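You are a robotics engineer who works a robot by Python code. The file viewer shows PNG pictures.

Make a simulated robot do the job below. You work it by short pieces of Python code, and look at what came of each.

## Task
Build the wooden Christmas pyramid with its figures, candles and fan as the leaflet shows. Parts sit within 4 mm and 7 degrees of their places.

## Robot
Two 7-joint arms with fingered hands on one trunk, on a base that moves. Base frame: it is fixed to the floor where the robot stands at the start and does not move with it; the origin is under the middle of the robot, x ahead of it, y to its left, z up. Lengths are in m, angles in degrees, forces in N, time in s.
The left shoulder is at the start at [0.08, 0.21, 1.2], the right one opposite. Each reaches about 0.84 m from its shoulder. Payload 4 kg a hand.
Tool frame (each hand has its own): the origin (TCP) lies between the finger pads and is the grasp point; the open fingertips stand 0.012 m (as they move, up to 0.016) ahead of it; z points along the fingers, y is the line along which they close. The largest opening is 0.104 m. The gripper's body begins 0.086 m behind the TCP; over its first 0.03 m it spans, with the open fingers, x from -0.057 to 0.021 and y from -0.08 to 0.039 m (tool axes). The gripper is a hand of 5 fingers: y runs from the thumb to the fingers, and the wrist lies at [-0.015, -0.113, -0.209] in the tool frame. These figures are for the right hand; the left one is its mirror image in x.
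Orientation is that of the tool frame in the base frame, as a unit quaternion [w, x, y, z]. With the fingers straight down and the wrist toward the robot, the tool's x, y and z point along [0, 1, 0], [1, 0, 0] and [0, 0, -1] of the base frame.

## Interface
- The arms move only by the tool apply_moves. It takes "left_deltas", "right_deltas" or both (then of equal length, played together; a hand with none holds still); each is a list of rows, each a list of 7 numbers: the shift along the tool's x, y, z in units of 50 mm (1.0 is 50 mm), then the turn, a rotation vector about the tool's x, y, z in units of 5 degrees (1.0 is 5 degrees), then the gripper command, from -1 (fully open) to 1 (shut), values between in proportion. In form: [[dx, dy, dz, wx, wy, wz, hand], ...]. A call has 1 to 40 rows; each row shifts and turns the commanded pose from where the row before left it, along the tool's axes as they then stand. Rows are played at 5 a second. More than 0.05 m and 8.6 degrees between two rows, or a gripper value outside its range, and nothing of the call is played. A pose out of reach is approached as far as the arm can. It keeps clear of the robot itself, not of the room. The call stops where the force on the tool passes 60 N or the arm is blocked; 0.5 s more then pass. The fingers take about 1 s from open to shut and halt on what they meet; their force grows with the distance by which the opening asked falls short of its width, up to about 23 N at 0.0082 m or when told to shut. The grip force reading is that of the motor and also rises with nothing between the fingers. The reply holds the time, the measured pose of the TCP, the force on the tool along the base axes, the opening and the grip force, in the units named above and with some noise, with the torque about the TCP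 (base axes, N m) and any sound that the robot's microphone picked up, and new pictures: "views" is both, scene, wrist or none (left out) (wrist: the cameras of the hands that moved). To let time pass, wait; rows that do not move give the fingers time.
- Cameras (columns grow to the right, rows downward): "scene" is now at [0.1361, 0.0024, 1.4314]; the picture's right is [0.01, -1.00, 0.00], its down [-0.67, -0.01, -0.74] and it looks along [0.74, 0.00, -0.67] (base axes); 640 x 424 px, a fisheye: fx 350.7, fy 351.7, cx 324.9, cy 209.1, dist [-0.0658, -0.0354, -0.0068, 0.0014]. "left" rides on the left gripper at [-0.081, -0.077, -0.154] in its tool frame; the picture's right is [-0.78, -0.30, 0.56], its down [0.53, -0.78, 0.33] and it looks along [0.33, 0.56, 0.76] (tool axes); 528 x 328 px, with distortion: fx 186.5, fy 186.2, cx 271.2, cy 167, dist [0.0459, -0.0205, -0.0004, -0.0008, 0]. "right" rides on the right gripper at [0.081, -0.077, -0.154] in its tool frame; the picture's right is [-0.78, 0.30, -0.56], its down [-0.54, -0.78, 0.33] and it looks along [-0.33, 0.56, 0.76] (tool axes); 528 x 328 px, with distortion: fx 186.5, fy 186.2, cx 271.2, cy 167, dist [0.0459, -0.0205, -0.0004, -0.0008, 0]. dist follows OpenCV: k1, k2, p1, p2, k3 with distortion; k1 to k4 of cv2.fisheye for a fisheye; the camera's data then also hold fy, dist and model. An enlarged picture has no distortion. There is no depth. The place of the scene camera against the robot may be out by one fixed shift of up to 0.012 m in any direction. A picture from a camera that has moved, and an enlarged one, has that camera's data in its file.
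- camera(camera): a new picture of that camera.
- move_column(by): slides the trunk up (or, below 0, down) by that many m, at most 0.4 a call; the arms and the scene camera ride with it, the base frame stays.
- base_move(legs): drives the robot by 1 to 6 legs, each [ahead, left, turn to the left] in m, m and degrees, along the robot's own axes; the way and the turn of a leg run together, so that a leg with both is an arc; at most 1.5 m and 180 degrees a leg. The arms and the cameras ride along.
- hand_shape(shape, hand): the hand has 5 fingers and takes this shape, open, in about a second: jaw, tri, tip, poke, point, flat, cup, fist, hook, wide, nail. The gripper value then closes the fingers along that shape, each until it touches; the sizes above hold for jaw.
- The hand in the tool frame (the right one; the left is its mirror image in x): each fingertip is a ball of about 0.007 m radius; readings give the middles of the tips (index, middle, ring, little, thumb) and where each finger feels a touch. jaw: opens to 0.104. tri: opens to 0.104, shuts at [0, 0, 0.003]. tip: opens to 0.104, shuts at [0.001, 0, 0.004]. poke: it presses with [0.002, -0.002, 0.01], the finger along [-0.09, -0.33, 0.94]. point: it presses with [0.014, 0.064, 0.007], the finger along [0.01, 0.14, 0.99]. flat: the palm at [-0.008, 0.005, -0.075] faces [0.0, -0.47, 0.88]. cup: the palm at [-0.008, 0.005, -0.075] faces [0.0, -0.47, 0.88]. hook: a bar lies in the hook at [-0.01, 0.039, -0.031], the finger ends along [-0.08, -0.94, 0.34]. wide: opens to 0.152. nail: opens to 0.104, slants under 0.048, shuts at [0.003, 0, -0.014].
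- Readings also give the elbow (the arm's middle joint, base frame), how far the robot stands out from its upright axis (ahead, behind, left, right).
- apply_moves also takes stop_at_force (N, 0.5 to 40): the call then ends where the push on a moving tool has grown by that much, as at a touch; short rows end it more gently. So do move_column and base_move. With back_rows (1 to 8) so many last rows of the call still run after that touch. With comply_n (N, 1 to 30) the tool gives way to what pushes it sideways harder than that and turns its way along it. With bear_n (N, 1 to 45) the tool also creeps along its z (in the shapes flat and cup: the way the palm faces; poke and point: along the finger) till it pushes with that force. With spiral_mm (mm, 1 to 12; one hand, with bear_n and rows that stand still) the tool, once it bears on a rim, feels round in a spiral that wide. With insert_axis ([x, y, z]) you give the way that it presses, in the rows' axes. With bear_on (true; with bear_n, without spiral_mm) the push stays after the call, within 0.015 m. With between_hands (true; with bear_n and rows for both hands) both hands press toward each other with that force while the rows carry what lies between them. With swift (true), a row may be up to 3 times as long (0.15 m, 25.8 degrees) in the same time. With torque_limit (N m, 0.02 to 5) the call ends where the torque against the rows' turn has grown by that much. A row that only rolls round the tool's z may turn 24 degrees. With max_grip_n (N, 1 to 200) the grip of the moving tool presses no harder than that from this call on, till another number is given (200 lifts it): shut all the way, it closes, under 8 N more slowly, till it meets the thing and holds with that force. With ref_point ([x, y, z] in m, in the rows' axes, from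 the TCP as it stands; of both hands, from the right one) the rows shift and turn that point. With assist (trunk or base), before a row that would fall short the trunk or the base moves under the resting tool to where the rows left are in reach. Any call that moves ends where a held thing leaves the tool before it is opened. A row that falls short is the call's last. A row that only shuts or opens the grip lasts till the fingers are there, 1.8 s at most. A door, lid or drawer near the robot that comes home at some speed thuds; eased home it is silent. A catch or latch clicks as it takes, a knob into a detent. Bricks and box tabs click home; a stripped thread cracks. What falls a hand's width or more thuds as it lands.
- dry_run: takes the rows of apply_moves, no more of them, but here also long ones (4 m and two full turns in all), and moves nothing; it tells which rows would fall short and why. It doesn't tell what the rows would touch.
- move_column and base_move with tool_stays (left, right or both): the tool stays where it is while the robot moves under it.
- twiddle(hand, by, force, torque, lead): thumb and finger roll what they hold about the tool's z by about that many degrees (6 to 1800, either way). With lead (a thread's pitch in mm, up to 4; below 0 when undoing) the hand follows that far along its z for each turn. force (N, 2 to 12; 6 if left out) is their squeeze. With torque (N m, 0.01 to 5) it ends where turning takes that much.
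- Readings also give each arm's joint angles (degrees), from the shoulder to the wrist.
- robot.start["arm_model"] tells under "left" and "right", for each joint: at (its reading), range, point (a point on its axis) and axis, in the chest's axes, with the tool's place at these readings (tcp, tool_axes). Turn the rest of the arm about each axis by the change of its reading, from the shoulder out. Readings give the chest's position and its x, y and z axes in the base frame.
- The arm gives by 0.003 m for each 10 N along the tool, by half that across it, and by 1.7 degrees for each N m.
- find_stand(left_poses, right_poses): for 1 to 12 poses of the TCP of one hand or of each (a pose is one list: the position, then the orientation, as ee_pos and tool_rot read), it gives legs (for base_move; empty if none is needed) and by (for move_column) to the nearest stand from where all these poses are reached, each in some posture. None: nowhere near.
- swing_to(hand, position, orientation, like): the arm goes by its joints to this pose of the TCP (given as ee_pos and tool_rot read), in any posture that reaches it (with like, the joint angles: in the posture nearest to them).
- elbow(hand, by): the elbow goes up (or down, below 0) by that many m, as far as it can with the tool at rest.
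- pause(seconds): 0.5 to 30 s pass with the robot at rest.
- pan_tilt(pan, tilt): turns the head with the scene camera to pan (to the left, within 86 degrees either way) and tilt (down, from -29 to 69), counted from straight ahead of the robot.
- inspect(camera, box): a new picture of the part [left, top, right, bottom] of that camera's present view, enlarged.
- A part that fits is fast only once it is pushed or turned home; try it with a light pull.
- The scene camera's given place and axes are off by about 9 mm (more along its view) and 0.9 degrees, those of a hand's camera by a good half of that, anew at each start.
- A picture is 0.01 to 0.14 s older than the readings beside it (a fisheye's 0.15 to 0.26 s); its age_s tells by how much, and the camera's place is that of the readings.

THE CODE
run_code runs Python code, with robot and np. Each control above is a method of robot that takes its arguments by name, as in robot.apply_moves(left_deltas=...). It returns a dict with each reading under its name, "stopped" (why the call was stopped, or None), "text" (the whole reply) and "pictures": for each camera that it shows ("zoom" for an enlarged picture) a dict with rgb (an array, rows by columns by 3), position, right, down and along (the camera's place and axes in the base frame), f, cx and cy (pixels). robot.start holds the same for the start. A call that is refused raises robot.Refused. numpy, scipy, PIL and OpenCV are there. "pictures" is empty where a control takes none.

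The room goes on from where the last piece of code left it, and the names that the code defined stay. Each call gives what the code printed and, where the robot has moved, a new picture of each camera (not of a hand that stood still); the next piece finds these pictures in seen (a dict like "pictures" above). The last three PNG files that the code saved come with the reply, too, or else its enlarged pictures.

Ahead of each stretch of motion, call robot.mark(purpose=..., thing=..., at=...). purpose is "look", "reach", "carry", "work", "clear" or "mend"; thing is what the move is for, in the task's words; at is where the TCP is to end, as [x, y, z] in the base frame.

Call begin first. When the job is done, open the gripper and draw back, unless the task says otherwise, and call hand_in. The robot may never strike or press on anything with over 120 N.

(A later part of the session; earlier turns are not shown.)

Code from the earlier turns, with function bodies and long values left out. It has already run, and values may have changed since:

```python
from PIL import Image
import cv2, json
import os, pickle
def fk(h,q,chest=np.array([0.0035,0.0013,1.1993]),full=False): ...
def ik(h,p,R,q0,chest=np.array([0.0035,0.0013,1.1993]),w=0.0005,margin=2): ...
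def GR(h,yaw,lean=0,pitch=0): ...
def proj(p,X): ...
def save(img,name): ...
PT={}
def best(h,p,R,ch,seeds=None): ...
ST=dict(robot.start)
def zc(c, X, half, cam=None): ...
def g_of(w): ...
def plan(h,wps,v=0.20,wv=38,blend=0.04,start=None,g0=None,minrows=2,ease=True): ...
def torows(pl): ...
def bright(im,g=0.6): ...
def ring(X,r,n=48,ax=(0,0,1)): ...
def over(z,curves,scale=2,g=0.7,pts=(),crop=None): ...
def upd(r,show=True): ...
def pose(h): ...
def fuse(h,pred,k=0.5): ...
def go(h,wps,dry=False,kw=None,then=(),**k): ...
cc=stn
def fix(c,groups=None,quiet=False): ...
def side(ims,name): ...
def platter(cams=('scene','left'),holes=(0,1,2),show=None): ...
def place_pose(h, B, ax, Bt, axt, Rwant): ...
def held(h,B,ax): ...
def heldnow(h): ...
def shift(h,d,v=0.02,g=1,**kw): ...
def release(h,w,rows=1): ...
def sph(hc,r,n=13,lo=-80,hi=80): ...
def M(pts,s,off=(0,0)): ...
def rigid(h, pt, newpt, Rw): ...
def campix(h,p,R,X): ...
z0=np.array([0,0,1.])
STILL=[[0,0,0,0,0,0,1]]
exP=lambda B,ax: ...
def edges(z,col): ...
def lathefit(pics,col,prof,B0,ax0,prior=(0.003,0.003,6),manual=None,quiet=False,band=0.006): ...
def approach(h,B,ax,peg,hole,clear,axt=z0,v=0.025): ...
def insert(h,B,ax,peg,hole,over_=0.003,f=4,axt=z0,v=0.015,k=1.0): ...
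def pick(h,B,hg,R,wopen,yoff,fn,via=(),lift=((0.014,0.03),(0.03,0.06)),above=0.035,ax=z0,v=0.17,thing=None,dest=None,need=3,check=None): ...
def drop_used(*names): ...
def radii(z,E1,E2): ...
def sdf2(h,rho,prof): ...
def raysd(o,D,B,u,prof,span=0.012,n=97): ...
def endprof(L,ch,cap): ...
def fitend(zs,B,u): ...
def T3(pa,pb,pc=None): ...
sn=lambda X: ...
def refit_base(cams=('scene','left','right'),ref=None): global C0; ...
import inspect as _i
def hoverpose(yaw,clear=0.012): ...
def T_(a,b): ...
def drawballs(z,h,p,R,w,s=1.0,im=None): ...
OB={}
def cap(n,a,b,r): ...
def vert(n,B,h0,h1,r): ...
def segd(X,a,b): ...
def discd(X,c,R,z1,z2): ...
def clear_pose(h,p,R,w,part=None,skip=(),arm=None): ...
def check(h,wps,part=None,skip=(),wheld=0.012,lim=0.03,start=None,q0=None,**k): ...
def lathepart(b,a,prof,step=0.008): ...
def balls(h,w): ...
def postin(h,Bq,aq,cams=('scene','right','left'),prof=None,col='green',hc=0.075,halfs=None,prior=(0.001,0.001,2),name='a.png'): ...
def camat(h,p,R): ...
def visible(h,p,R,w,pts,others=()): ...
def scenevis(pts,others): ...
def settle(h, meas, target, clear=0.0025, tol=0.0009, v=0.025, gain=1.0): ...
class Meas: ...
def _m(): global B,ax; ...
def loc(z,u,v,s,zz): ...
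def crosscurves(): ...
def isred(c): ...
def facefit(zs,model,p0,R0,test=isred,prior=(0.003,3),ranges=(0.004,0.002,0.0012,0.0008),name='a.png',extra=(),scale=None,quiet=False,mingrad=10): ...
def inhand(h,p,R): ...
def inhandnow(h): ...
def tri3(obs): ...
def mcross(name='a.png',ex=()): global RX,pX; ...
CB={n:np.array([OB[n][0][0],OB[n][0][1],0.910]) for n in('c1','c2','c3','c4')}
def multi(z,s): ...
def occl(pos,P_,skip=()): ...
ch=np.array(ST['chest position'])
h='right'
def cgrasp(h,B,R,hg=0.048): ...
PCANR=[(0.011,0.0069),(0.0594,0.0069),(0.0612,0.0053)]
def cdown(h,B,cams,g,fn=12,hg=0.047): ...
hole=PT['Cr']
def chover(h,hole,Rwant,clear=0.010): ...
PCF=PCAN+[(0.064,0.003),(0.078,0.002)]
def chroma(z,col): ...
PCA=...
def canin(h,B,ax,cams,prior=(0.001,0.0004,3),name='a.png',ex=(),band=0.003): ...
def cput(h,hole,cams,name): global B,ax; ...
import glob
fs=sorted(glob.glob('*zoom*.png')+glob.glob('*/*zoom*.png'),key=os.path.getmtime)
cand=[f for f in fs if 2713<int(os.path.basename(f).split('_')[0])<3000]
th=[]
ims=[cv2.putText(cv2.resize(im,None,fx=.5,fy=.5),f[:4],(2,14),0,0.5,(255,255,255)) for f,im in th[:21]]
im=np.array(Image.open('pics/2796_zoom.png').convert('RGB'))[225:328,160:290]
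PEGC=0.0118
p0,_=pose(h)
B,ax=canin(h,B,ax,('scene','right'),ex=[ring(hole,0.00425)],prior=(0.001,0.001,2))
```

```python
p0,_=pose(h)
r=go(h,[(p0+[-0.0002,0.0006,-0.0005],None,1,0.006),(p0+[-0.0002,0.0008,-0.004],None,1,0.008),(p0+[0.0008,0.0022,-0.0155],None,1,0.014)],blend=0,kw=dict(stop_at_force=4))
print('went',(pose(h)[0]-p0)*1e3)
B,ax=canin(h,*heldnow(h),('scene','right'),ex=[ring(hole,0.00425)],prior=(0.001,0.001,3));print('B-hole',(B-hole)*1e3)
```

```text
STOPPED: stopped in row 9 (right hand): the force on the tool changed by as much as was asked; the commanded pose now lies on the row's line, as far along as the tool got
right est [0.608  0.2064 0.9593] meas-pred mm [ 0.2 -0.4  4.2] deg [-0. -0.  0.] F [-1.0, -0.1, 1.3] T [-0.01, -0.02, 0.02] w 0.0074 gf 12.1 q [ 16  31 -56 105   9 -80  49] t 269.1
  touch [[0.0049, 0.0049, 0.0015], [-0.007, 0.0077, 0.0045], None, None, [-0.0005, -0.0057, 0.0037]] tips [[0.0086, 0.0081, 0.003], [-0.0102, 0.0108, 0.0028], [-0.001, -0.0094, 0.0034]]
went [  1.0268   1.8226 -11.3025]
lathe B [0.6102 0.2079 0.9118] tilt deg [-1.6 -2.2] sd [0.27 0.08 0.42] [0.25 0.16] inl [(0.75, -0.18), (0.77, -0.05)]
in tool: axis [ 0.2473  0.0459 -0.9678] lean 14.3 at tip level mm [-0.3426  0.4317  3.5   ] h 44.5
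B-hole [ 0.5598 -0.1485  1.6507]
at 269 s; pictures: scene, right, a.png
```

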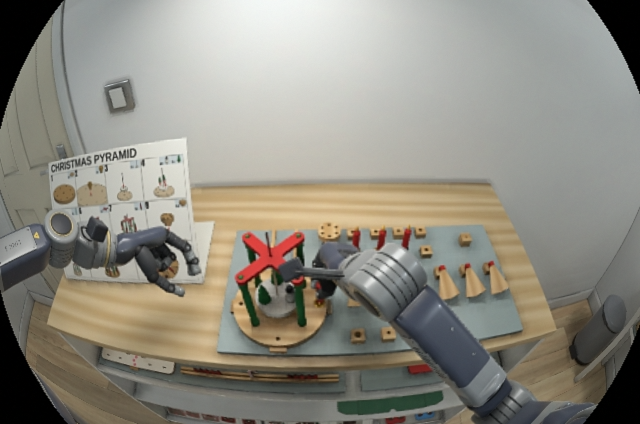

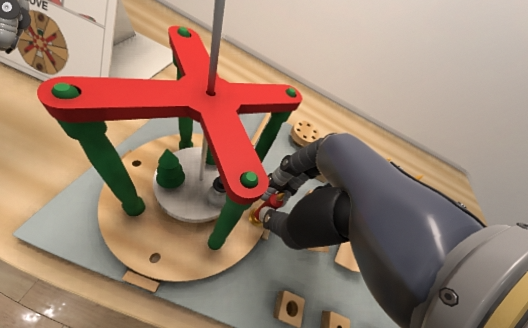

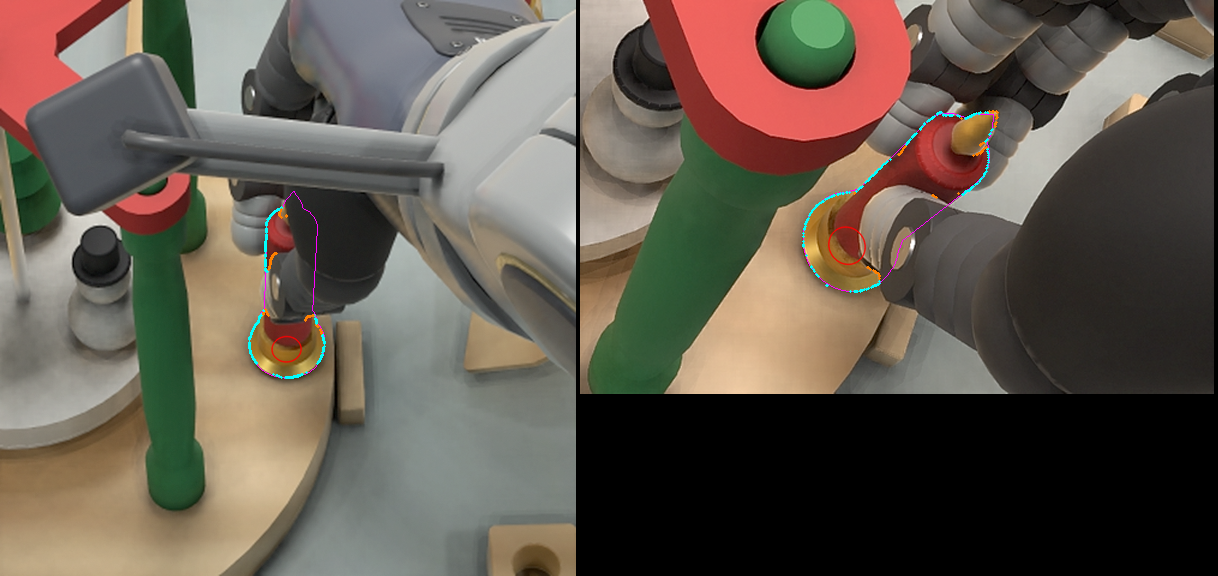

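```python
h='right';p0,Rn=pose(h);g=g_of(0.028)
vert('Cr',PT['Cr'],0,0.07,0.0075)
RW2=np.array([0.735,-0.03,1.07]);RRW2=GR(h,50,20)
wp=[(p0+[0,-0.012,0.038],None,g,0.1),([0.64,0.12,1.04],GR(h,15,20),g),(RW2,RRW2,g_of(0.032))]
check(h,wp,g0=g,v=0.2,lim=0.03);r=go(h,wp,dry=True,g0=g,v=0.2)
cr=camat(h,RW2,RRW2)[0]
for n in('Cf','Cl'):print(n,[occl(cr,PT[n]+[0,0,z]) for z in(0,0.015,0.03,0.06)])
visible(h,RW2,RRW2,0.032,{n:PT[n] for n in('Cf','Cl')})
for n,yaw in(('c1',-10),('c2',20),('c2',0)):
    R=GR('left',yaw,20);gp=cgrasp('left',CB[n],R);C1,r1=balls('left',0.032);C2,r2=balls('right',0.032)
    print(n,yaw,min((np.linalg.norm((gp+dz+C1@R.T)[:,None]-(RW2+C2@RRW2.T)[None],axis=2)-r1[:,None]-r2[None]).min() for dz in([0,0,0],[0,0,0.05])),best('left',gp,R,ch,[ST['left_joint angles'],[36,70,-60,80,60,-60,20]]))
```

```text
clear mm (row,ball): {'Cr': (4, 2, 0), 'Pbr': (14, 1, 2), 'Pfr': (23, 1, 18), 'arm0': (28, 2, 4), 'platter': (28, 1, 0)} q end [ 26.  75. -33.  40.  75. -97. -38.]
10 rows: every row is in reach
Cf ['Pfr9', 'Pfr9', 'Pfr9', 'Pfr9']
Cl ['platter-4', 'rod4', 'rod4', 'rod4']
  cam [ 0.667 -0.074  1.243] Cf:(98,113) 0.50m 77 | Cl:(137,85) 0.55m 75
c1 -10 0.12311302960568596 (np.float64(57.6025422754494), array([ 13.2078,  62.1915, -67.8865,  67.9322,  46.2258, -57.3975,  45.831 ]), array([0.4491, 0.4705, 1.1013]))
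c2 20 0.07621644941230434 (np.float64(41.8537144099173), array([ -4.436 ,  63.0452, -65.2571,  62.5881,  20.7009, -73.1463,  88.5963]), array([0.4626, 0.3904, 1.1045]))
c2 0 0.07967362404673567 (np.float64(54.14701276829794), array([  2.3216,  63.5667, -67.0105,  63.4297,  34.5555, -60.853 ,  64.9239]), array([0.4626, 0.4218, 1.1074]))
at 269 s; pictures: scene
```

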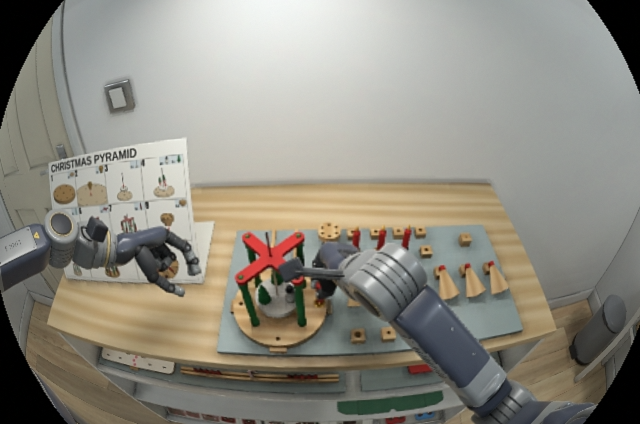

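```python
robot.mark(purpose='clear',thing='candle',at=[float(x) for x in RW2])
wp[0]=(p0+[0,-0.010,0.042],None,g,0.1)
r=release(h,0.028);r=go(h,wp,v=0.2,then=[[0,0,0,0,0,0,g_of(0.032)]])
for c in('scene','right','left'):fix(c)
zs=[zc('scene',PT['Cr']+[0,0,0.03],24),zc('right',PT['Cr']+[0,0,0.03],36)]
Bq,aq=lathefit(zs,'red',PCANR,PT['Cr'],z0,prior=(0.001,0.001,2));print((Bq-PT['Cr'])*1e3)
Bc,ac=lathefit(zs,'candle',PCA[2:],PT['Cr'],z0,prior=(0.001,0.001,2));print((Bc-PT['Cr'])*1e3)
def crop(im,z,X,s,half):
    u,v=((proj(cc(z),X)[0]+.5)*s).astype(int);return np.pad(im,((half,half),(half,half),(0,0)))[v:v+2*half,u:u+2*half]
z3=[zc('scene',PT['Cr'],10),zc('right',PT['Cr'],20),zc('right',CB['c3'],24)]
side([crop(over(z,[ring(X+[0,0,hh],rr) for hh,rr in((0,0.011),(0.002,0.011),(0.011,0.0085))],scale=s),z,X+[0,0,0.008],s,300) for z,X,s in zip(z3,(PT['Cr'],PT['Cr'],CB['c3']),(5,3,2.5))],'a.png')
```

```text
>> left_mean force: [0.06, -0.11, 0.17]
  >> right_mean force: [0.23, 0.0, 0.52]
right est [0.6081 0.2062 0.9589] meas-pred mm [ 0.1 -0.4 -1.1] deg [0. 0. 0.] F [0.2, -0.3, 0.4] T [0.03, 0.0, -0.02] w 0.0284 gf 0.0 q [ 16  31 -56 105   9 -80  49] t 270.6
right est [ 0.7335 -0.0317  1.0706] meas-pred mm [-2.2 -2.4  0.9] deg [-0.1  0.2  0. ] F [0.6, -0.1, 0.5] T [0.0, 0.0, 0.0] w 0.0279 gf 0.0 q [ 27  73 -31  43  73 -98 -37] t 273.5
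scene fix n 8 before px 0.5 after 0.1 max 0.4
right fix n 8 before px 2.5 after 0.11 max 0.5
left fix n 6 before px 1.0 after 0.12 max 0.5
lathe B [0.61   0.2079 0.9106] tilt deg [-0. -0.] sd [0.07 0.07 0.18] [0.23 0.23] inl [(0.85, 0.04), (0.87, 0.02)]
[ 0.3468 -0.1878  0.4273]
lathe B [0.61   0.2079 0.9111] tilt deg [-0.   0.1] sd [0.07 0.07 0.2 ] [0.16 0.16] inl [(0.85, 0.0), (0.78, 0.02)]
[ 0.3106 -0.2059  0.9395]
at 273 s; pictures: scene, right, a.png
```

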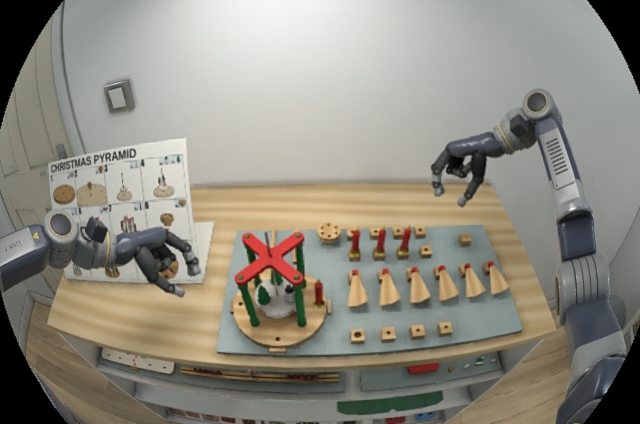

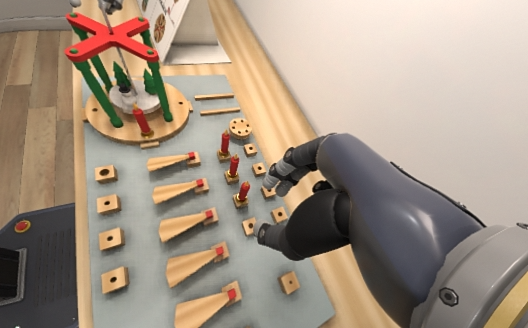

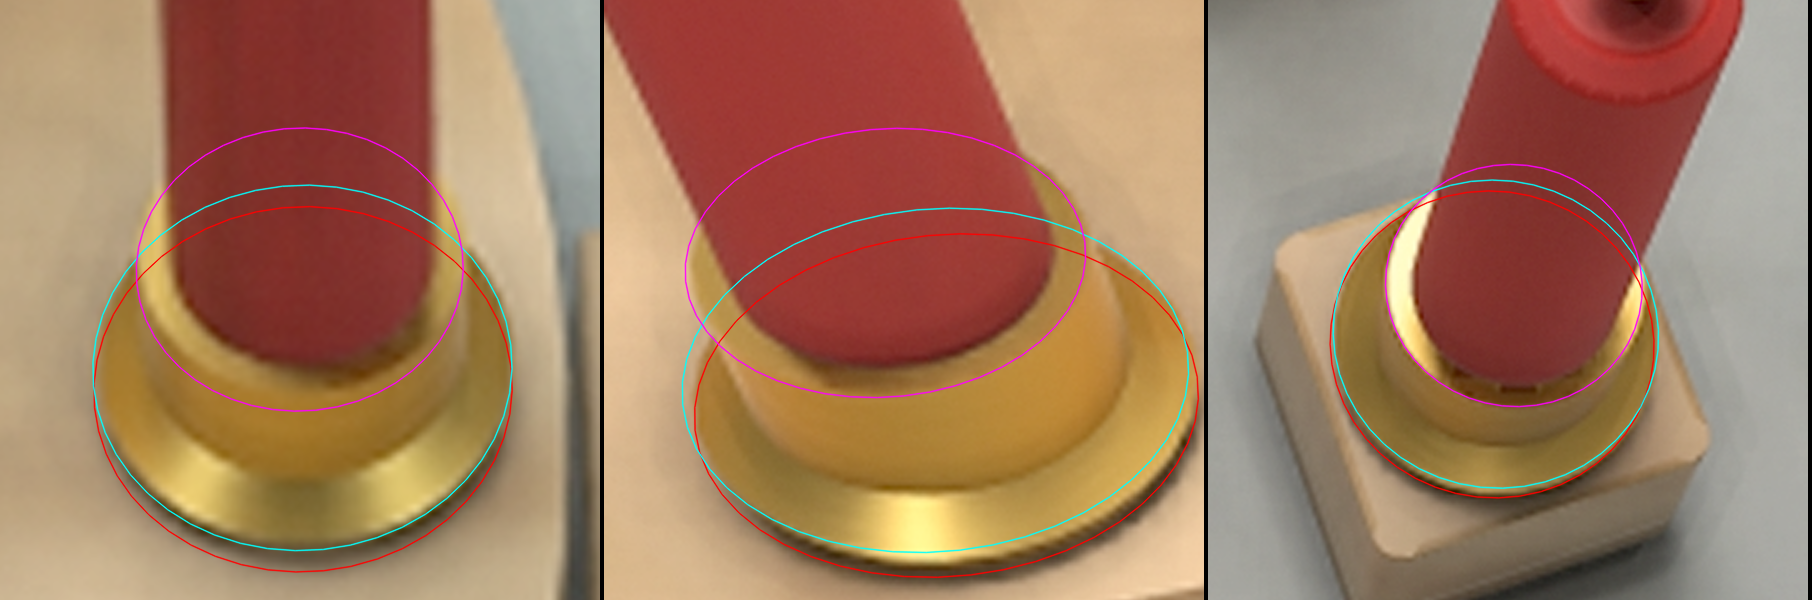

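```python
PCANR=[(0.0118,0.0069),(0.0598,0.0069),(0.0616,0.0053)]
PCA=[(-0.011,0.0028),(-0.0098,0.0039),(0.0010,0.0039),(0.0010,0.011),(0.0022,0.011),(0.0048,0.0085),(0.0118,0.0085)]+PCANR+[(0.0616,0.0015),(0.0669,0.003),(0.0704,0.0024),(0.076,0.0003)]
for n in('c1','c2','c3'):
    zs=[zc('scene',CB[n]+[0,0,0.03],24),zc('right',CB[n]+[0,0,0.03],40)]
    lathefit(zs,'red',PCANR,CB[n],z0,prior=(0.002,0.001,0.3));Bq,aq=lathefit(zs,'candle',PCA[2:],CB[n],z0,prior=(0.002,0.001,0.3),band=0.003);CB[n]=np.r_[Bq[:2],0.910];vert(n,CB[n],0,0.07,0.0075)
def elbows(h,p,R):
    ch=np.array(ST['chest position']);S=ch+[0.0766,0.21 if h=='left' else -0.21,0];W=p+R@np.array([0.015 if h=='left' else -0.015,-0.113,-0.209]);d=np.linalg.norm(W-S);u=(W-S)/d;rad=np.sqrt(max(0.3**2-(d/2)**2,0))
    dn=-z0+u*u[2];dn/=np.linalg.norm(dn);out=np.cross(u,dn)*(1 if h=='left' else -1);out*=np.sign(out[1])*(1 if h=='left' else -1)
    return [(S+W)/2+rad*(np.cos(a)*dn+np.sin(a)*out) for a in np.radians([20,45,70,95])]
def armcheck(h,wps,lim=0.05,**k):
    seq,_=plan(h,wps,**k);o={}
    for i,(p,R,g) in enumerate(seq):
        W=p+R@np.array([0.015 if h=='left' else -0.015,-0.113,-0.209])
        for j,e in enumerate(elbows(h,p,R)):
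            X=np.linspace(W,e,12)
            for n,(a,b,r) in OB.items():
                d=(segd(X,a,b)-r-0.045).min()
                if d<o.get(n,(lim,))[0]:o[n]=(d,i+1,j)
    print('  forearm, any elbow:',{n:(round(d*1e3),i,j) for n,(d,i,j) in o.items()})
h='left';g=g_of(0.032);n='c1';p0,Rn=pose(h)
for yaw in(35,50):
    R=GR(h,yaw,13);gp=cgrasp(h,CB[n],R,0.043)
    wp=[([0.52,0.35,1.09],GR(h,5,25),g),([0.55,0.20,1.11],GR(h,yaw*0.7,16),g),([0.70,0.14,1.06],R,g),(gp+[0,0,0.06],R,g,0.12),(gp+[0,0,0.04],R,g,0.08)]
    q=check(h,wp+[(gp,R,g,0.05)],v=0.2,lim=0.04);armcheck(h,wp+[(gp,R,g,0.05)],v=0.2);r=go(h,wp+[(gp,R,g,0.05)],dry=True,v=0.2)
```

```text
lathe B [0.7373 0.1377 0.9097] tilt deg [0.1 0. ] sd [0.08 0.07 0.16] [0.19 0.18] inl [(0.89, 0.06), (0.81, 0.03)]
lathe B [0.7373 0.1377 0.9099] tilt deg [0.1 0.1] sd [0.08 0.07 0.19] [0.15 0.15] inl [(0.83, 0.03), (0.88, 0.02)]
lathe B [0.7396 0.0859 0.9096] tilt deg [ 0.1 -0. ] sd [0.08 0.07 0.17] [0.19 0.18] inl [(0.89, 0.06), (0.84, 0.02)]
lathe B [0.7396 0.0858 0.9099] tilt deg [0.1 0. ] sd [0.08 0.07 0.2 ] [0.16 0.14] inl [(0.79, 0.03), (0.87, -0.01)]
lathe B [0.7422 0.0339 0.9093] tilt deg [ 0.1 -0. ] sd [0.09 0.06 0.19] [0.19 0.18] inl [(0.89, 0.04), (0.78, 0.04)]
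lathe B [0.7423 0.034  0.9098] tilt deg [ 0.1 -0.1] sd [0.09 0.06 0.22] [0.16 0.13] inl [(0.82, -0.01), (0.86, -0.04)]
  clear mm (row,ball): {'c1': (9, 17, 16), 'rod': (26, 6, 2), 'arm0': (27, 4, 0), 'Pfl': (28, 4, 0), 'c2': (29, 17, 16), 'hub': (30, 20, 8), 'bl0': (36, 20, 16), 'arm1': (37, 7, 8), 'Pfr': (39, 7, 8)} q end [  -6.   94. -118.   61.   66.  -67.  119.]
  forearm, any elbow: {'Pfr': (28, 20, 0), 'arm1': (27, 20, 0), 'rod': (37, 20, 2), 'Pfl': (39, 20, 1), 'arm0': (38, 20, 1)}
20 rows: left hand would fall short: row 2, 3, 4, 5, 6, 7, 8, 9, 10, 11, 12, 13, 14 (row 2: the arm would meet the robot's body; short by 0.037 m and 7.0 degrees; another posture of the arm reaches the last pose; with assist the robot looks for a place from which the rows are in reach)
  clear mm (row,ball): {'c1': (9, 17, 16), 'c2': (22, 19, 18), 'rod': (26, 6, 2), 'arm0': (27, 4, 0), 'Pfl': (28, 4, 0), 'hub': (32, 20, 8), 'arm1': (38, 8, 8), 'Pfr': (39, 8, 8)} q end [ -13.   92. -119.   52.   71.  -76.  127.]
  forearm, any elbow: {'arm1': (35, 20, 1), 'Pfr': (37, 20, 1), 'rod': (48, 20, 2)}
20 rows: left hand would fall short: row 2, 3, 4, 5, 6, 7, 8, 9, 10, 11, 12, 13, 14 (row 2: the arm would meet the robot's body; short by 0.037 m and 7.0 degrees; another posture of the arm reaches the last pose; with assist the robot looks for a place from which the rows are in reach)
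at 273 s; pictures: scene, 3076_zoom.png, 3078_zoom.png, 3080_zoom.png
```

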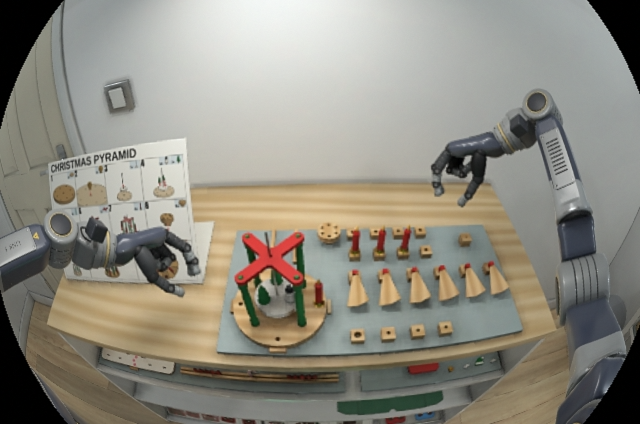

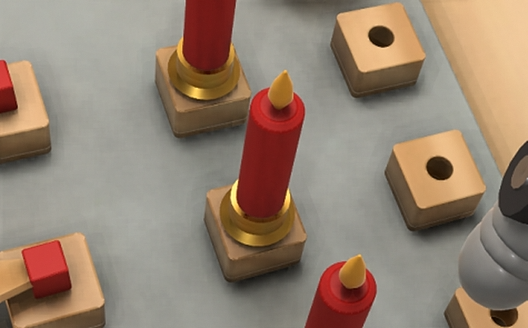

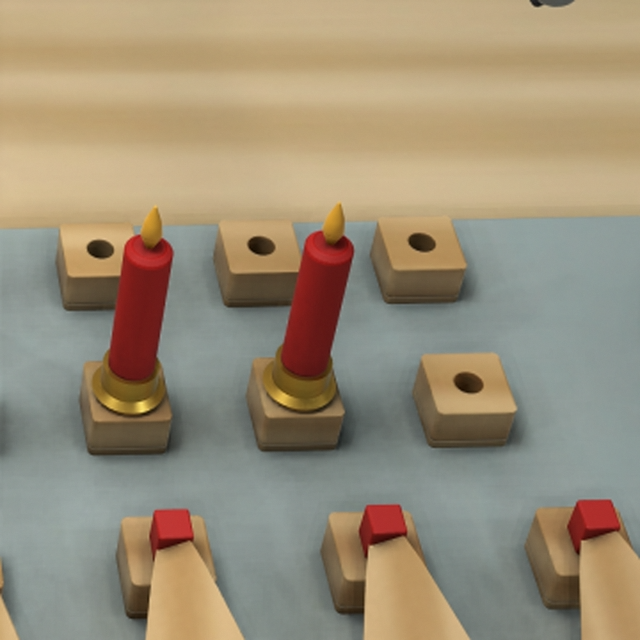

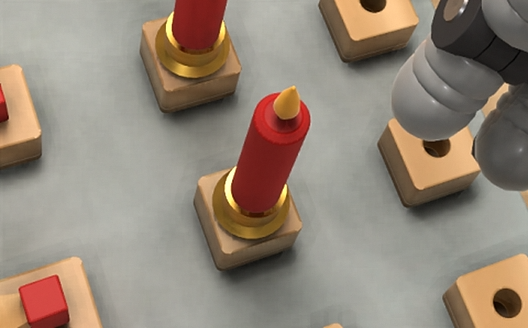

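```python
for yaw in(30,40):
    R=GR(h,yaw,13);gp=cgrasp(h,CB[n],R,0.043)
    wp=[([0.665,0.385,1.085],GR(h,-10,18),g),([0.735,0.25,1.09],GR(h,yaw*0.5,13),g),(gp+[0,0.005,0.075],R,g),(gp+[0,0,0.04],R,g,0.08)]
    q=check(h,wp+[(gp,R,g,0.05)],v=0.2,lim=0.04);armcheck(h,wp+[(gp,R,g,0.05)],v=0.2);r=go(h,wp+[(gp,R,g,0.05)],dry=True,v=0.2)
    b_=R.T@(CB[n]-gp);a_=R.T@z0;R2=GR(h,3,13);hp=PT['Cl']+[0,0,0.021]-R2@b_
    wp2=[(gp+[0,0,0.06],R,1,0.1),([0.745,0.23,1.07],GR(h,yaw*0.6,13),1),([0.68,0.385,1.075],GR(h,0,13),1),(hp+[0.004,0.03,0.04],R2,1),(hp+[0,0.003,0.012],R2,1,0.1),(hp,R2,1,0.05)]
    check(h,wp2,part=lathepart(b_,a_,PCF,0.006),start=(gp,R),q0=q,g0=1,v=0.18,lim=0.04,skip=('c1',));armcheck(h,wp2,start=(gp,R),g0=1,v=0.18)
    rows=torows(plan(h,wp+[(gp,R,g,0.05)],v=0.2))+torows(plan(h,wp2,start=(gp,R),g0=1,v=0.18));print(len(rows),robot.dry_run(left_deltas=rows[:40])['text'].split('\n')[0])
```

```text
clear mm (row,ball): {'c1': (8, 15, 16), 'leaflet': (23, 4, 31), 'arm1': (28, 5, 16), 'hub': (29, 18, 8), 'Pbl': (30, 5, 16), 'c2': (31, 16, 16), 'bl0': (35, 18, 16)} q end [ -10.  102. -136.   63.   80.  -54.  119.]
  forearm, any elbow: {'rod': (33, 18, 2), 'Pfr': (25, 18, 0), 'arm1': (23, 18, 0), 'Pfl': (37, 18, 1), 'arm0': (35, 18, 1)}
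18 rows: left hand would fall short: row 2, 3, 4, 5, 6, 7, 8, 9, 10, 11 (row 2: the arm would meet the robot's body; short by 0.028 m and 4.0 degrees; another posture of the arm reaches the last pose; with assist the robot looks for a place from which the rows are in reach)
  clear mm (row,ball): {'mat': (8, 1, 44), 'base': (9, 18, 44), 'Pbl': (13, 18, 2), 'arm1': (19, 17, 5), 'Pfl': (21, 18, 18), 'platter': (21, 18, 46), 'arm0': (22, 18, 21), 'leaflet': (23, 12, 31), 'c2': (32, 1, 16), 'fig1': (35, 18, 47), 'bl0': (36, 1, 46), 'hub': (38, 1, 9), 'figt1': (38, 18, 0)} q end [  52.  108. -121.  114.   48.  -34.   98.]
  forearm, any elbow: {'Pfr': (30, 1, 0), 'arm1': (28, 1, 0), 'rod': (36, 1, 1), 'Pfl': (39, 1, 1), 'arm0': (38, 1, 1)}
36 left hand would fall short: row 2, 3, 4, 5, 6, 7, 8, 9, 10, 11, 29, 30 (row 2: the arm would meet the robot's body; short by 0.028 m and 4.0 degrees; another posture of the arm reaches the last pose; with assist the robot looks for a place from which the rows are in reach)
  clear mm (row,ball): {'c1': (8, 15, 16), 'leaflet': (23, 4, 31), 'c2': (27, 16, 16), 'arm1': (28, 5, 16), 'Pbl': (29, 5, 16), 'hub': (30, 18, 8), 'bl0': (37, 18, 16)} q end [ -14.  100. -135.   58.   82.  -62.  124.]
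  forearm, any elbow: {'Pfr': (32, 18, 0), 'arm1': (30, 18, 0), 'rod': (40, 18, 2), 'Pfl': (43, 18, 1), 'arm0': (41, 18, 1)}
18 rows: left hand would fall short: row 2, 3, 4, 5, 6, 7, 8, 9, 10, 11 (row 2: the arm would meet the robot's body; short by 0.029 m and 4.0 degrees; another posture of the arm reaches the last pose; with assist the robot looks for a place from which the rows are in reach)
  clear mm (row,ball): {'mat': (8, 1, 44), 'base': (9, 18, 44), 'Pbl': (13, 18, 2), 'arm1': (19, 17, 5), 'Pfl': (21, 18, 18), 'platter': (21, 18, 46), 'arm0': (22, 18, 21), 'leaflet': (24, 12, 31), 'c2': (28, 1, 18), 'fig1': (35, 18, 47), 'bl0': (36, 1, 46), 'figt1': (38, 18, 0), 'hub': (39, 1, 9)} q end [  52.  108. -121.  114.   48.  -34.   98.]
  forearm, any elbow: {'Pfr': (35, 1, 0), 'arm1': (33, 1, 0), 'rod': (43, 1, 2), 'Pfl': (46, 1, 1), 'arm0': (44, 1, 1)}
36 left hand would fall short: row 2, 3, 4, 5, 6, 7, 8, 9, 10, 11, 28, 29, 30 (row 2: the arm would meet the robot's body; short by 0.029 m and 4.0 degrees; another posture of the arm reaches the last pose; with assist the robot looks for a place from which the rows are in reach)
at 273 s; pictures: scene
```

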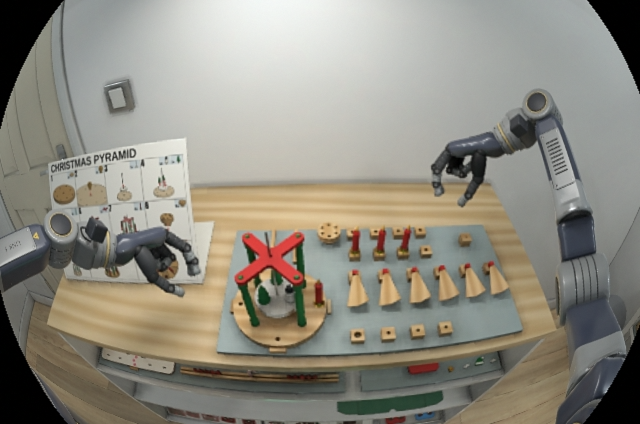

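```python
print(ST['left_elbow'],[e.round(3) for e in elbows(h,*pose(h))])
yaw=35;R=GR(h,yaw,13);gp=cgrasp(h,CB[n],R,0.043)
robot.mark(purpose='reach',thing='candle',at=[float(x) for x in gp])
r=upd(robot.elbow(hand='left',by=-0.17));fuse(h,None,0.7);print(ST['left_elbow'],ST['left_joint angles'],pose(h)[0])
wp=[([0.665,0.385,1.085],GR(h,-10,18),g),([0.735,0.25,1.09],GR(h,yaw*0.5,13),g),(gp+[0,0.005,0.075],R,g),(gp+[0,0,0.04],R,g,0.08)]
q=check(h,wp+[(gp,R,g,0.05)],v=0.2,lim=0.04)
b_=R.T@(CB[n]-gp);a_=R.T@z0;R2=GR(h,3,13);hp=PT['Cl']+[0,0,0.021]-R2@b_
wp2=[(gp+[0,0,0.06],R,1,0.1),([0.745,0.23,1.07],GR(h,yaw*0.6,13),1),([0.68,0.385,1.075],GR(h,0,13),1),(hp+[0.004,0.03,0.04],R2,1),(hp+[0,0.003,0.012],R2,1,0.1),(hp,R2,1,0.05)]
rows=torows(plan(h,wp+[(gp,R,g,0.05)],v=0.2))+torows(plan(h,wp2,start=(gp,R),g0=1,v=0.18));print(len(rows),robot.dry_run(left_deltas=rows[:40])['text'].split('\n')[0])
```

```text
[0.2456, 0.6786, 1.3233] [array([0.267, 0.535, 0.991]), array([0.228, 0.615, 1.046]), array([0.211, 0.67 , 1.133]), array([0.22 , 0.692, 1.235])]
  >> left hand out of reach, approached as far as the arm can: row 1
[0.2203, 0.6944, 1.2521] [81.7, 89.2, -103.9, 100.0, -52.4, 40.0, 172.0] [0.5689 0.4238 1.0177]
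  clear mm (row,ball): {'c1': (8, 15, 16), 'leaflet': (23, 4, 31), 'arm1': (28, 5, 16), 'c2': (29, 16, 16), 'Pbl': (30, 5, 16), 'hub': (30, 18, 8), 'bl0': (36, 18, 16)} q end [ -13.  101. -136.   61.   81.  -57.  122.]
36 left hand would fall short: row 2, 3, 4, 5, 6, 7, 8, 9, 10, 11, 28, 29, 30 (row 2: the arm would meet the robot's body; short by 0.024 m and 3.0 degrees; another posture of the arm reaches the last pose; with assist the robot looks for a place from which the rows are in reach)
at 275 s; pictures: scene
```

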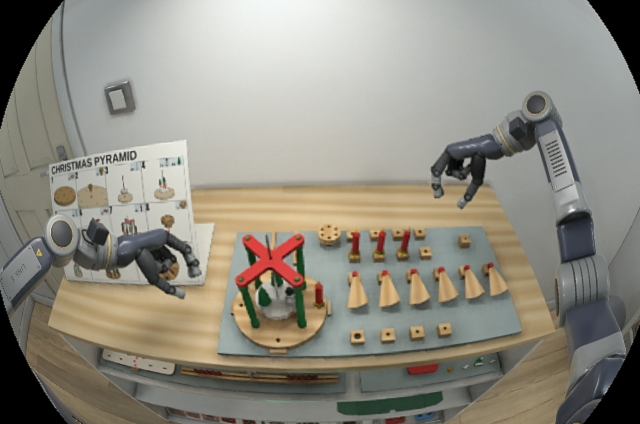

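```python
ch=np.array(ST['chest position']);q0=np.array(ST['left_joint angles']);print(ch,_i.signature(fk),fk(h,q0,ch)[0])
def simswing(h,q0,q1,w=0.032):
    o={};P=[]
    for s in np.linspace(0,1,41):
        q=q0+(q1-q0)*s;pp,RR,J,A=fk(h,q,ch,True);P.append(pp)
        for n_,(d,j) in clear_pose(h,pp,RR,w,arm=J[3]).items():
            if d<o.get(n_,(9,))[0]:o[n_]=(d,round(s,2),j)
    P=np.array(P);print('  dev',segd(P,P[0],P[-1]).max().round(3),'mid',P[[10,20,30]].round(3).tolist(),{n_:(round(d*1e3),s,j) for n_,(d,s,j) in o.items() if d<0.07})
for p,Rr in[([0.66,0.385,1.12],GR(h,-5,16)),([0.58,0.42,1.14],GR(h,0,20)),([0.55,0.38,1.15],GR(h,10,18)),([0.52,0.30,1.16],GR(h,20,15)),([0.70,0.16,1.14],GR(h,35,13))]:
    for seed in([50,60,-70,90,45,-80,45],[60,75,-85,100,35,-70,75]):
        q1,e,el=ik(h,np.array(p),Rr,seed,ch);print(p,q1.round(0),round(e,4),el.round(2));simswing(h,q0,q1)
```

```text
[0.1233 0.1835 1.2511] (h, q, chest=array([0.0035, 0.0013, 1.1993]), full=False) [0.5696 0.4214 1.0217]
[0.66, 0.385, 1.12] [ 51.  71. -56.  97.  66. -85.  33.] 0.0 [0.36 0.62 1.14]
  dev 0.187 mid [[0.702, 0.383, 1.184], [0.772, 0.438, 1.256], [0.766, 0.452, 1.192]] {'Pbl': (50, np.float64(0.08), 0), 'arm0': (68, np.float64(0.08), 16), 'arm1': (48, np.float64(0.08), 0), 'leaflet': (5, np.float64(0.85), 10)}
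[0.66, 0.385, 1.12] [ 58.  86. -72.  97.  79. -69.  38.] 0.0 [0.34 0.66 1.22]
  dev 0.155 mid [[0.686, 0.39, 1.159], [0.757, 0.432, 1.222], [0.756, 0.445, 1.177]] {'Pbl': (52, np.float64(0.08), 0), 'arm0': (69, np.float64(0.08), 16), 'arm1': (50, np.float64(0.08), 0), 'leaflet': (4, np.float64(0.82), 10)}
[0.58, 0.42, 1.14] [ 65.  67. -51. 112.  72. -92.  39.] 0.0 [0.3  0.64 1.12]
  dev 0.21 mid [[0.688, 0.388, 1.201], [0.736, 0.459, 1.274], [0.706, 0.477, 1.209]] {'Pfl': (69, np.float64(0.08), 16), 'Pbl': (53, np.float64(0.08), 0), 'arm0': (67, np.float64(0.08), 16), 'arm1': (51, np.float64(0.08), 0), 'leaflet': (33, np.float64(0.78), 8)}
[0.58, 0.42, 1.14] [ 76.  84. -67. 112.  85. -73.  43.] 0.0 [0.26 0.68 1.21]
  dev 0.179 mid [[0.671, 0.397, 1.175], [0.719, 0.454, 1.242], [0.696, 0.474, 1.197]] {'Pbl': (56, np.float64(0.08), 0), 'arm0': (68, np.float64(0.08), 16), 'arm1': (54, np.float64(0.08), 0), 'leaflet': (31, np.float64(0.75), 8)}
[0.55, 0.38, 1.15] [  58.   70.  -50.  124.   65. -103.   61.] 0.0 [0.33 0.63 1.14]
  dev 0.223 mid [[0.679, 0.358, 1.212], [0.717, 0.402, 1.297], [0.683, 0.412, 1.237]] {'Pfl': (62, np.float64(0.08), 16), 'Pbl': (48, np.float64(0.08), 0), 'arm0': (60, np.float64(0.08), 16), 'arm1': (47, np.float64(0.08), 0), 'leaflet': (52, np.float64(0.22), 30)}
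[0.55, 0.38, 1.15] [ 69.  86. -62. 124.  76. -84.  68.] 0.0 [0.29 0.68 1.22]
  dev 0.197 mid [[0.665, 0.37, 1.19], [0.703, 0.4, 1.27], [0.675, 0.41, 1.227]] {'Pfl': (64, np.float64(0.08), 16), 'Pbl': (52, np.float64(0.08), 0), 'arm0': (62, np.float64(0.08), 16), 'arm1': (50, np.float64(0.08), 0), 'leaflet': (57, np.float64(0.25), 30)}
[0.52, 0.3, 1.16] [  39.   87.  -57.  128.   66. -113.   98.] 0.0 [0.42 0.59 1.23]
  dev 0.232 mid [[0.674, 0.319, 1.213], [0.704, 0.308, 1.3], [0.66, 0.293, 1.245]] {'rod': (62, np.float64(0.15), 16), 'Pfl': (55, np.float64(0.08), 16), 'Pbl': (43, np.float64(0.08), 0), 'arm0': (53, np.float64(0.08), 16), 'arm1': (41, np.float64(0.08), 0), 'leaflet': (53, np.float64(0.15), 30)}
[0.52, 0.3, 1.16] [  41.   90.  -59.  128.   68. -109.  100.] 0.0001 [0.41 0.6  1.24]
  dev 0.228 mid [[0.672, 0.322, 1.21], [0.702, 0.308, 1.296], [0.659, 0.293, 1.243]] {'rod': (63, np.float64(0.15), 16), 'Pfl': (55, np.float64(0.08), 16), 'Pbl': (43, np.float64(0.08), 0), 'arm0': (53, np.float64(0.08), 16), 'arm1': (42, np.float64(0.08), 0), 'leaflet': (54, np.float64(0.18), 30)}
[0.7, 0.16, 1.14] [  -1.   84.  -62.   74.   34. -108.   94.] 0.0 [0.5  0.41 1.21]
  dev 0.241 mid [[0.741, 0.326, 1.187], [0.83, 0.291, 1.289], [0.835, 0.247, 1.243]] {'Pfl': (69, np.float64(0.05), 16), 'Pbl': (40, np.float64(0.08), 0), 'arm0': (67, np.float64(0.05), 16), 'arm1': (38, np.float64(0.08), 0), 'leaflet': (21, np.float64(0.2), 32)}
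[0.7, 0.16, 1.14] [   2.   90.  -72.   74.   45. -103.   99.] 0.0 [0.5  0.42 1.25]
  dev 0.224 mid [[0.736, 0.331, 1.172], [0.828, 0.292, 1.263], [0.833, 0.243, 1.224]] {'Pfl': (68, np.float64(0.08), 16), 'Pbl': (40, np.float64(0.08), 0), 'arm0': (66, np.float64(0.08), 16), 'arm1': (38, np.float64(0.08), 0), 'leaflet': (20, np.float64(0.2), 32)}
at 275 s; pictures: none, as the robot has not moved
```

```python
p0,Rn=pose(h);res_=[]
def dry_long(h,wps):
    seq=[(np.array(w[0],float),w[1],0.4) for w in wps];return robot.dry_run(**{h+'_deltas':torows((seq,pose(h)))})['text'].split('\n')[0]
tail=[([0.735,0.25,1.085],GR(h,22,13)),(gp+[0,0.005,0.075],R),(gp,R),(gp+[0,0,0.06],R),([0.745,0.23,1.07],GR(h,21,13)),([0.68,0.385,1.075],GR(h,0,13)),(hp+[0.004,0.03,0.04],R2),(hp,R2)]
for v1 in[([0.57,0.425,1.0],-15,5),([0.57,0.425,1.0],-30,5),([0.58,0.42,1.0],0,10),([0.57,0.42,0.98],-40,15),([0.60,0.41,1.0],-20,0),([0.56,0.42,1.0],15,25),([0.62,0.40,1.0],-15,20)]:
    for v2 in[([0.665,0.385,1.08],0,12),([0.67,0.385,1.03],10,10)]:
        print(v1,v2,dry_long(h,[(v1[0],GR(h,*v1[1:])),(v2[0],GR(h,*v2[1:]))]+tail)[:150])
```

```text
([0.57, 0.425, 1.0], -15, 5) ([0.665, 0.385, 1.08], 0, 12) left hand would fall short: row 1, 2, 3, 4, 5, 6, 7, 8, 9, 10 (row 1: the arm would meet the robot's body; short by 0.012 m and 21.0 degrees; another 
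([0.57, 0.425, 1.0], -15, 5) ([0.67, 0.385, 1.03], 10, 10) left hand would fall short: row 1, 2, 3, 4, 5, 6, 7, 8, 9, 10 (row 1: the arm would meet the robot's body; short by 0.012 m and 21.0 degrees; another 
([0.57, 0.425, 1.0], -30, 5) ([0.665, 0.385, 1.08], 0, 12) left hand would fall short: row 1, 2, 3, 4, 5, 6, 7, 8, 9, 10 (row 1: the arm would meet the robot's body; short by 0.006 m and 11.0 degrees; another 
([0.57, 0.425, 1.0], -30, 5) ([0.67, 0.385, 1.03], 10, 10) left hand would fall short: row 1, 2, 3, 4, 5, 6, 7, 8, 9, 10 (row 1: the arm would meet the robot's body; short by 0.006 m and 11.0 degrees; another 
([0.58, 0.42, 1.0], 0, 10) ([0.665, 0.385, 1.08], 0, 12) left hand would fall short: row 1, 2, 3, 4, 5, 6, 7, 8, 9, 10 (row 1: the arm would meet the robot's body; short by 0.016 m and 23.0 degrees; another 
([0.58, 0.42, 1.0], 0, 10) ([0.67, 0.385, 1.03], 10, 10) left hand would fall short: row 1, 2, 3, 4, 5, 6, 7, 8, 9, 10 (row 1: the arm would meet the robot's body; short by 0.016 m and 23.0 degrees; another 
([0.57, 0.42, 0.98], -40, 15) ([0.665, 0.385, 1.08], 0, 12) left hand would fall short: row 2, 3, 4, 5, 6, 7, 8, 9, 10 (row 2: the arm would meet the robot's body; short by 0.104 m and 29.0 degrees; another pos
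([0.57, 0.42, 0.98], -40, 15) ([0.67, 0.385, 1.03], 10, 10) left hand would fall short: row 2, 3, 4, 5, 6, 7, 8, 9, 10 (row 2: the arm would meet the robot's body; short by 0.091 m and 39.0 degrees; another pos
([0.6, 0.41, 1.0], -20, 0) ([0.665, 0.385, 1.08], 0, 12) left hand would fall short: row 1, 2, 3, 4, 5, 6, 7, 8, 9, 10 (row 1: the arm would meet the robot's body; short by 0.027 m and 25.0 degrees; another 
([0.6, 0.41, 1.0], -20, 0) ([0.67, 0.385, 1.03], 10, 10) left hand would fall short: row 1, 2, 3, 4, 5, 6, 7, 8, 9, 10 (row 1: the arm would meet the robot's body; short by 0.027 m and 25.0 degrees; another 
([0.56, 0.42, 1.0], 15, 25) ([0.665, 0.385, 1.08], 0, 12) left hand would fall short: row 1, 2, 3, 4, 5, 6, 7, 8, 9, 10 (row 1: the arm would meet the robot's body; short by 0.015 m and 23.0 degrees; another 
([0.56, 0.42, 1.0], 15, 25) ([0.67, 0.385, 1.03], 10, 10) left hand would fall short: row 1, 2, 3, 4, 5, 6, 7, 8, 9, 10 (row 1: the arm would meet the robot's body; short by 0.015 m and 23.0 degrees; another 
([0.62, 0.4, 1.0], -15, 20) ([0.665, 0.385, 1.08], 0, 12) left hand would fall short: row 1, 2, 3, 4, 5, 6, 7, 8, 9, 10 (row 1: the arm would meet the robot's body; short by 0.027 m and 7.0 degrees; another p
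([0.62, 0.4, 1.0], -15, 20) ([0.67, 0.385, 1.03], 10, 10) left hand would fall short: row 1, 2, 3, 4, 5, 6, 7, 8, 9, 10 (row 1: the arm would meet the robot's body; short by 0.027 m and 7.0 degrees; another p
at 275 s; pictures: scene
```

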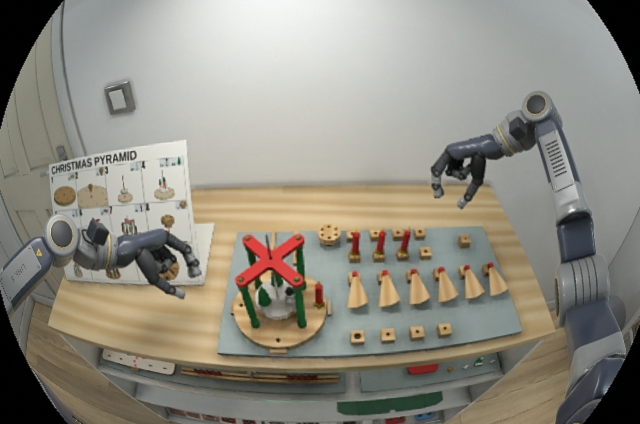

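```python
tail=[([0.70,0.135,1.06],R),(gp+[0,0,0.06],R),(gp,R)]
for v1 in[([0.51,0.36,1.05],10,55),([0.52,0.35,1.09],10,55),([0.51,0.36,1.05],15,45),([0.52,0.35,1.09],20,45),([0.52,0.35,1.09],20,60)]:
    for v2 in[([0.51,0.21,1.06],25,28),([0.54,0.20,1.10],30,30)]:
        print(v1,v2,dry_long(h,[(v1[0],GR(h,*v1[1:])),(v2[0],GR(h,*v2[1:]))]+tail)[:170])
```

```text
([0.51, 0.36, 1.05], 10, 55) ([0.51, 0.21, 1.06], 25, 28) left hand would fall short: row 2 (row 2: the arm would meet the robot's body; short by 0.085 m and 17.0 degrees; another posture of the arm reaches the last pose; with a
([0.51, 0.36, 1.05], 10, 55) ([0.54, 0.2, 1.1], 30, 30) left hand would fall short: row 2 (row 2: the arm would meet the robot's body; short by 0.128 m and 24.0 degrees; another posture of the arm reaches the last pose; with a
([0.52, 0.35, 1.09], 10, 55) ([0.51, 0.21, 1.06], 25, 28) left hand would fall short: row 1, 2, 3, 4, 5 (row 1: the arm would meet the robot's body; short by 0.013 m and 4.0 degrees; another posture of the arm reaches the last p
([0.52, 0.35, 1.09], 10, 55) ([0.54, 0.2, 1.1], 30, 30) left hand would fall short: row 1, 2, 3, 4, 5 (row 1: the arm would meet the robot's body; short by 0.013 m and 4.0 degrees; another posture of the arm reaches the last p
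([0.51, 0.36, 1.05], 15, 45) ([0.51, 0.21, 1.06], 25, 28) left hand would fall short: row 1, 2, 3, 4, 5 (row 1: the arm would meet the robot's body; short by 0.055 m and 19.0 degrees; another posture of the arm reaches the last 
([0.51, 0.36, 1.05], 15, 45) ([0.54, 0.2, 1.1], 30, 30) left hand would fall short: row 1, 2, 3, 4, 5 (row 1: the arm would meet the robot's body; short by 0.055 m and 19.0 degrees; another posture of the arm reaches the last 
([0.52, 0.35, 1.09], 20, 45) ([0.51, 0.21, 1.06], 25, 28) left hand would fall short: row 1, 2, 3, 4, 5 (row 1: the arm would meet the robot's body; short by 0.083 m and 27.0 degrees; another posture of the arm reaches the last 
([0.52, 0.35, 1.09], 20, 45) ([0.54, 0.2, 1.1], 30, 30) left hand would fall short: row 1, 2, 3, 4, 5 (row 1: the arm would meet the robot's body; short by 0.083 m and 27.0 degrees; another posture of the arm reaches the last 
([0.52, 0.35, 1.09], 20, 60) ([0.51, 0.21, 1.06], 25, 28) every row is in reach
([0.52, 0.35, 1.09], 20, 60) ([0.54, 0.2, 1.1], 30, 30) every row is in reach
at 275 s; pictures: scene
```

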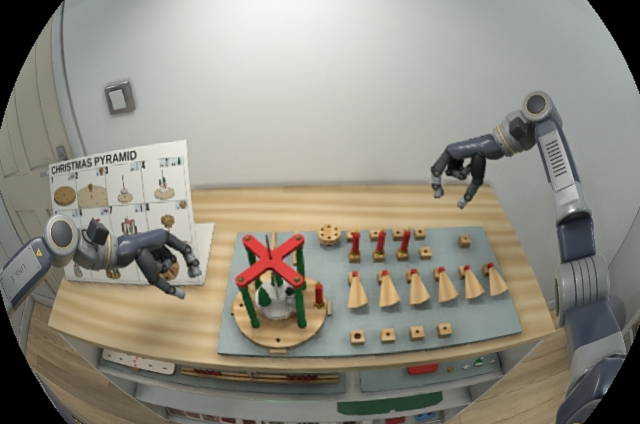

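```python
for lean1 in(62,66):
    wp=[([0.515,0.355,1.095],GR(h,20,lean1),g),([0.53,0.205,1.10],GR(h,30,32),g),([0.70,0.135,1.06],R,g),(gp+[0,0,0.06],R,g,0.12),(gp+[0,0,0.04],R,g,0.08)]
    q=check(h,wp+[(gp,R,g,0.05)],v=0.2,lim=0.04);r=go(h,wp+[(gp,R,g,0.05)],dry=True,v=0.2)
    if 'every row' in r['text']:break
armcheck(h,wp,v=0.2)
print(dry_long(h,[(w[0],w[1]) for w in wp]+[(gp,R)]+[(w[0],w[1]) for w in wp2]))
if 'every row' in r['text']:
    r=go(h,wp,v=0.2,then=[[0,0,0,0,0,0,g]]);print(ST['left_elbow'])
    B,ax=canin(h,CB[n],z0,('scene','left','right'),prior=(0.0005,0.0003,0.3))
```

```text
clear mm (row,ball): {'c1': (9, 21, 16), 'c2': (29, 21, 16), 'arm1': (29, 11, 8), 'arm0': (29, 8, 8), 'hub': (30, 24, 8), 'Pfr': (31, 11, 8), 'Pfl': (31, 8, 8), 'rod': (33, 13, 30), 'bl0': (36, 24, 16)} q end [  -8.   95. -122.   61.   69.  -65.  120.]
24 rows: left hand would fall short: row 9 (row 9: the arm would meet the robot's body; short by 0.012 m and 2.0 degrees; another posture of the arm reaches the last pose; with assist the robot looks for a place from which the rows are in reach)
  clear mm (row,ball): {'c1': (9, 22, 16), 'c2': (29, 22, 16), 'arm1': (29, 12, 8), 'hub': (30, 25, 8), 'arm0': (30, 9, 8), 'Pfr': (30, 12, 8), 'Pfl': (32, 9, 8), 'rod': (32, 14, 30), 'bl0': (36, 25, 16)} q end [  -8.   95. -122.   61.   69.  -65.  120.]
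25 rows: every row is in reach
  forearm, any elbow: {'Pfr': (46, 21, 0), 'arm1': (45, 21, 0), 'rod': (47, 21, 1)}
every row is in reach
left est [0.7363 0.1374 0.9979] meas-pred mm [ 0.5 -0.6  2.1] deg [ 0.2 -0.  -0.1] F [0.1, -0.1, 1.3] T [0.02, 0.01, 0.01] w 0.0317 gf 0.0 q [  -4   93 -107   63   60  -75  114] t 281.1
[0.497, 0.3972, 1.2737]
left fix: none
lathe B [0.7375 0.1377 0.9104] tilt deg [-0.  -0.1] sd [0.07 0.06 0.16] [0.14 0.13] inl [(0.83, 0.01), (0.38, -0.12), (0.79, -0.17)]
in tool: axis [-0.2243  0.0012 -0.9745] lean 13.0 at tip level mm [0.2995 0.5781 3.5   ] h 84.3
at 281 s; pictures: scene, left, a.png
```

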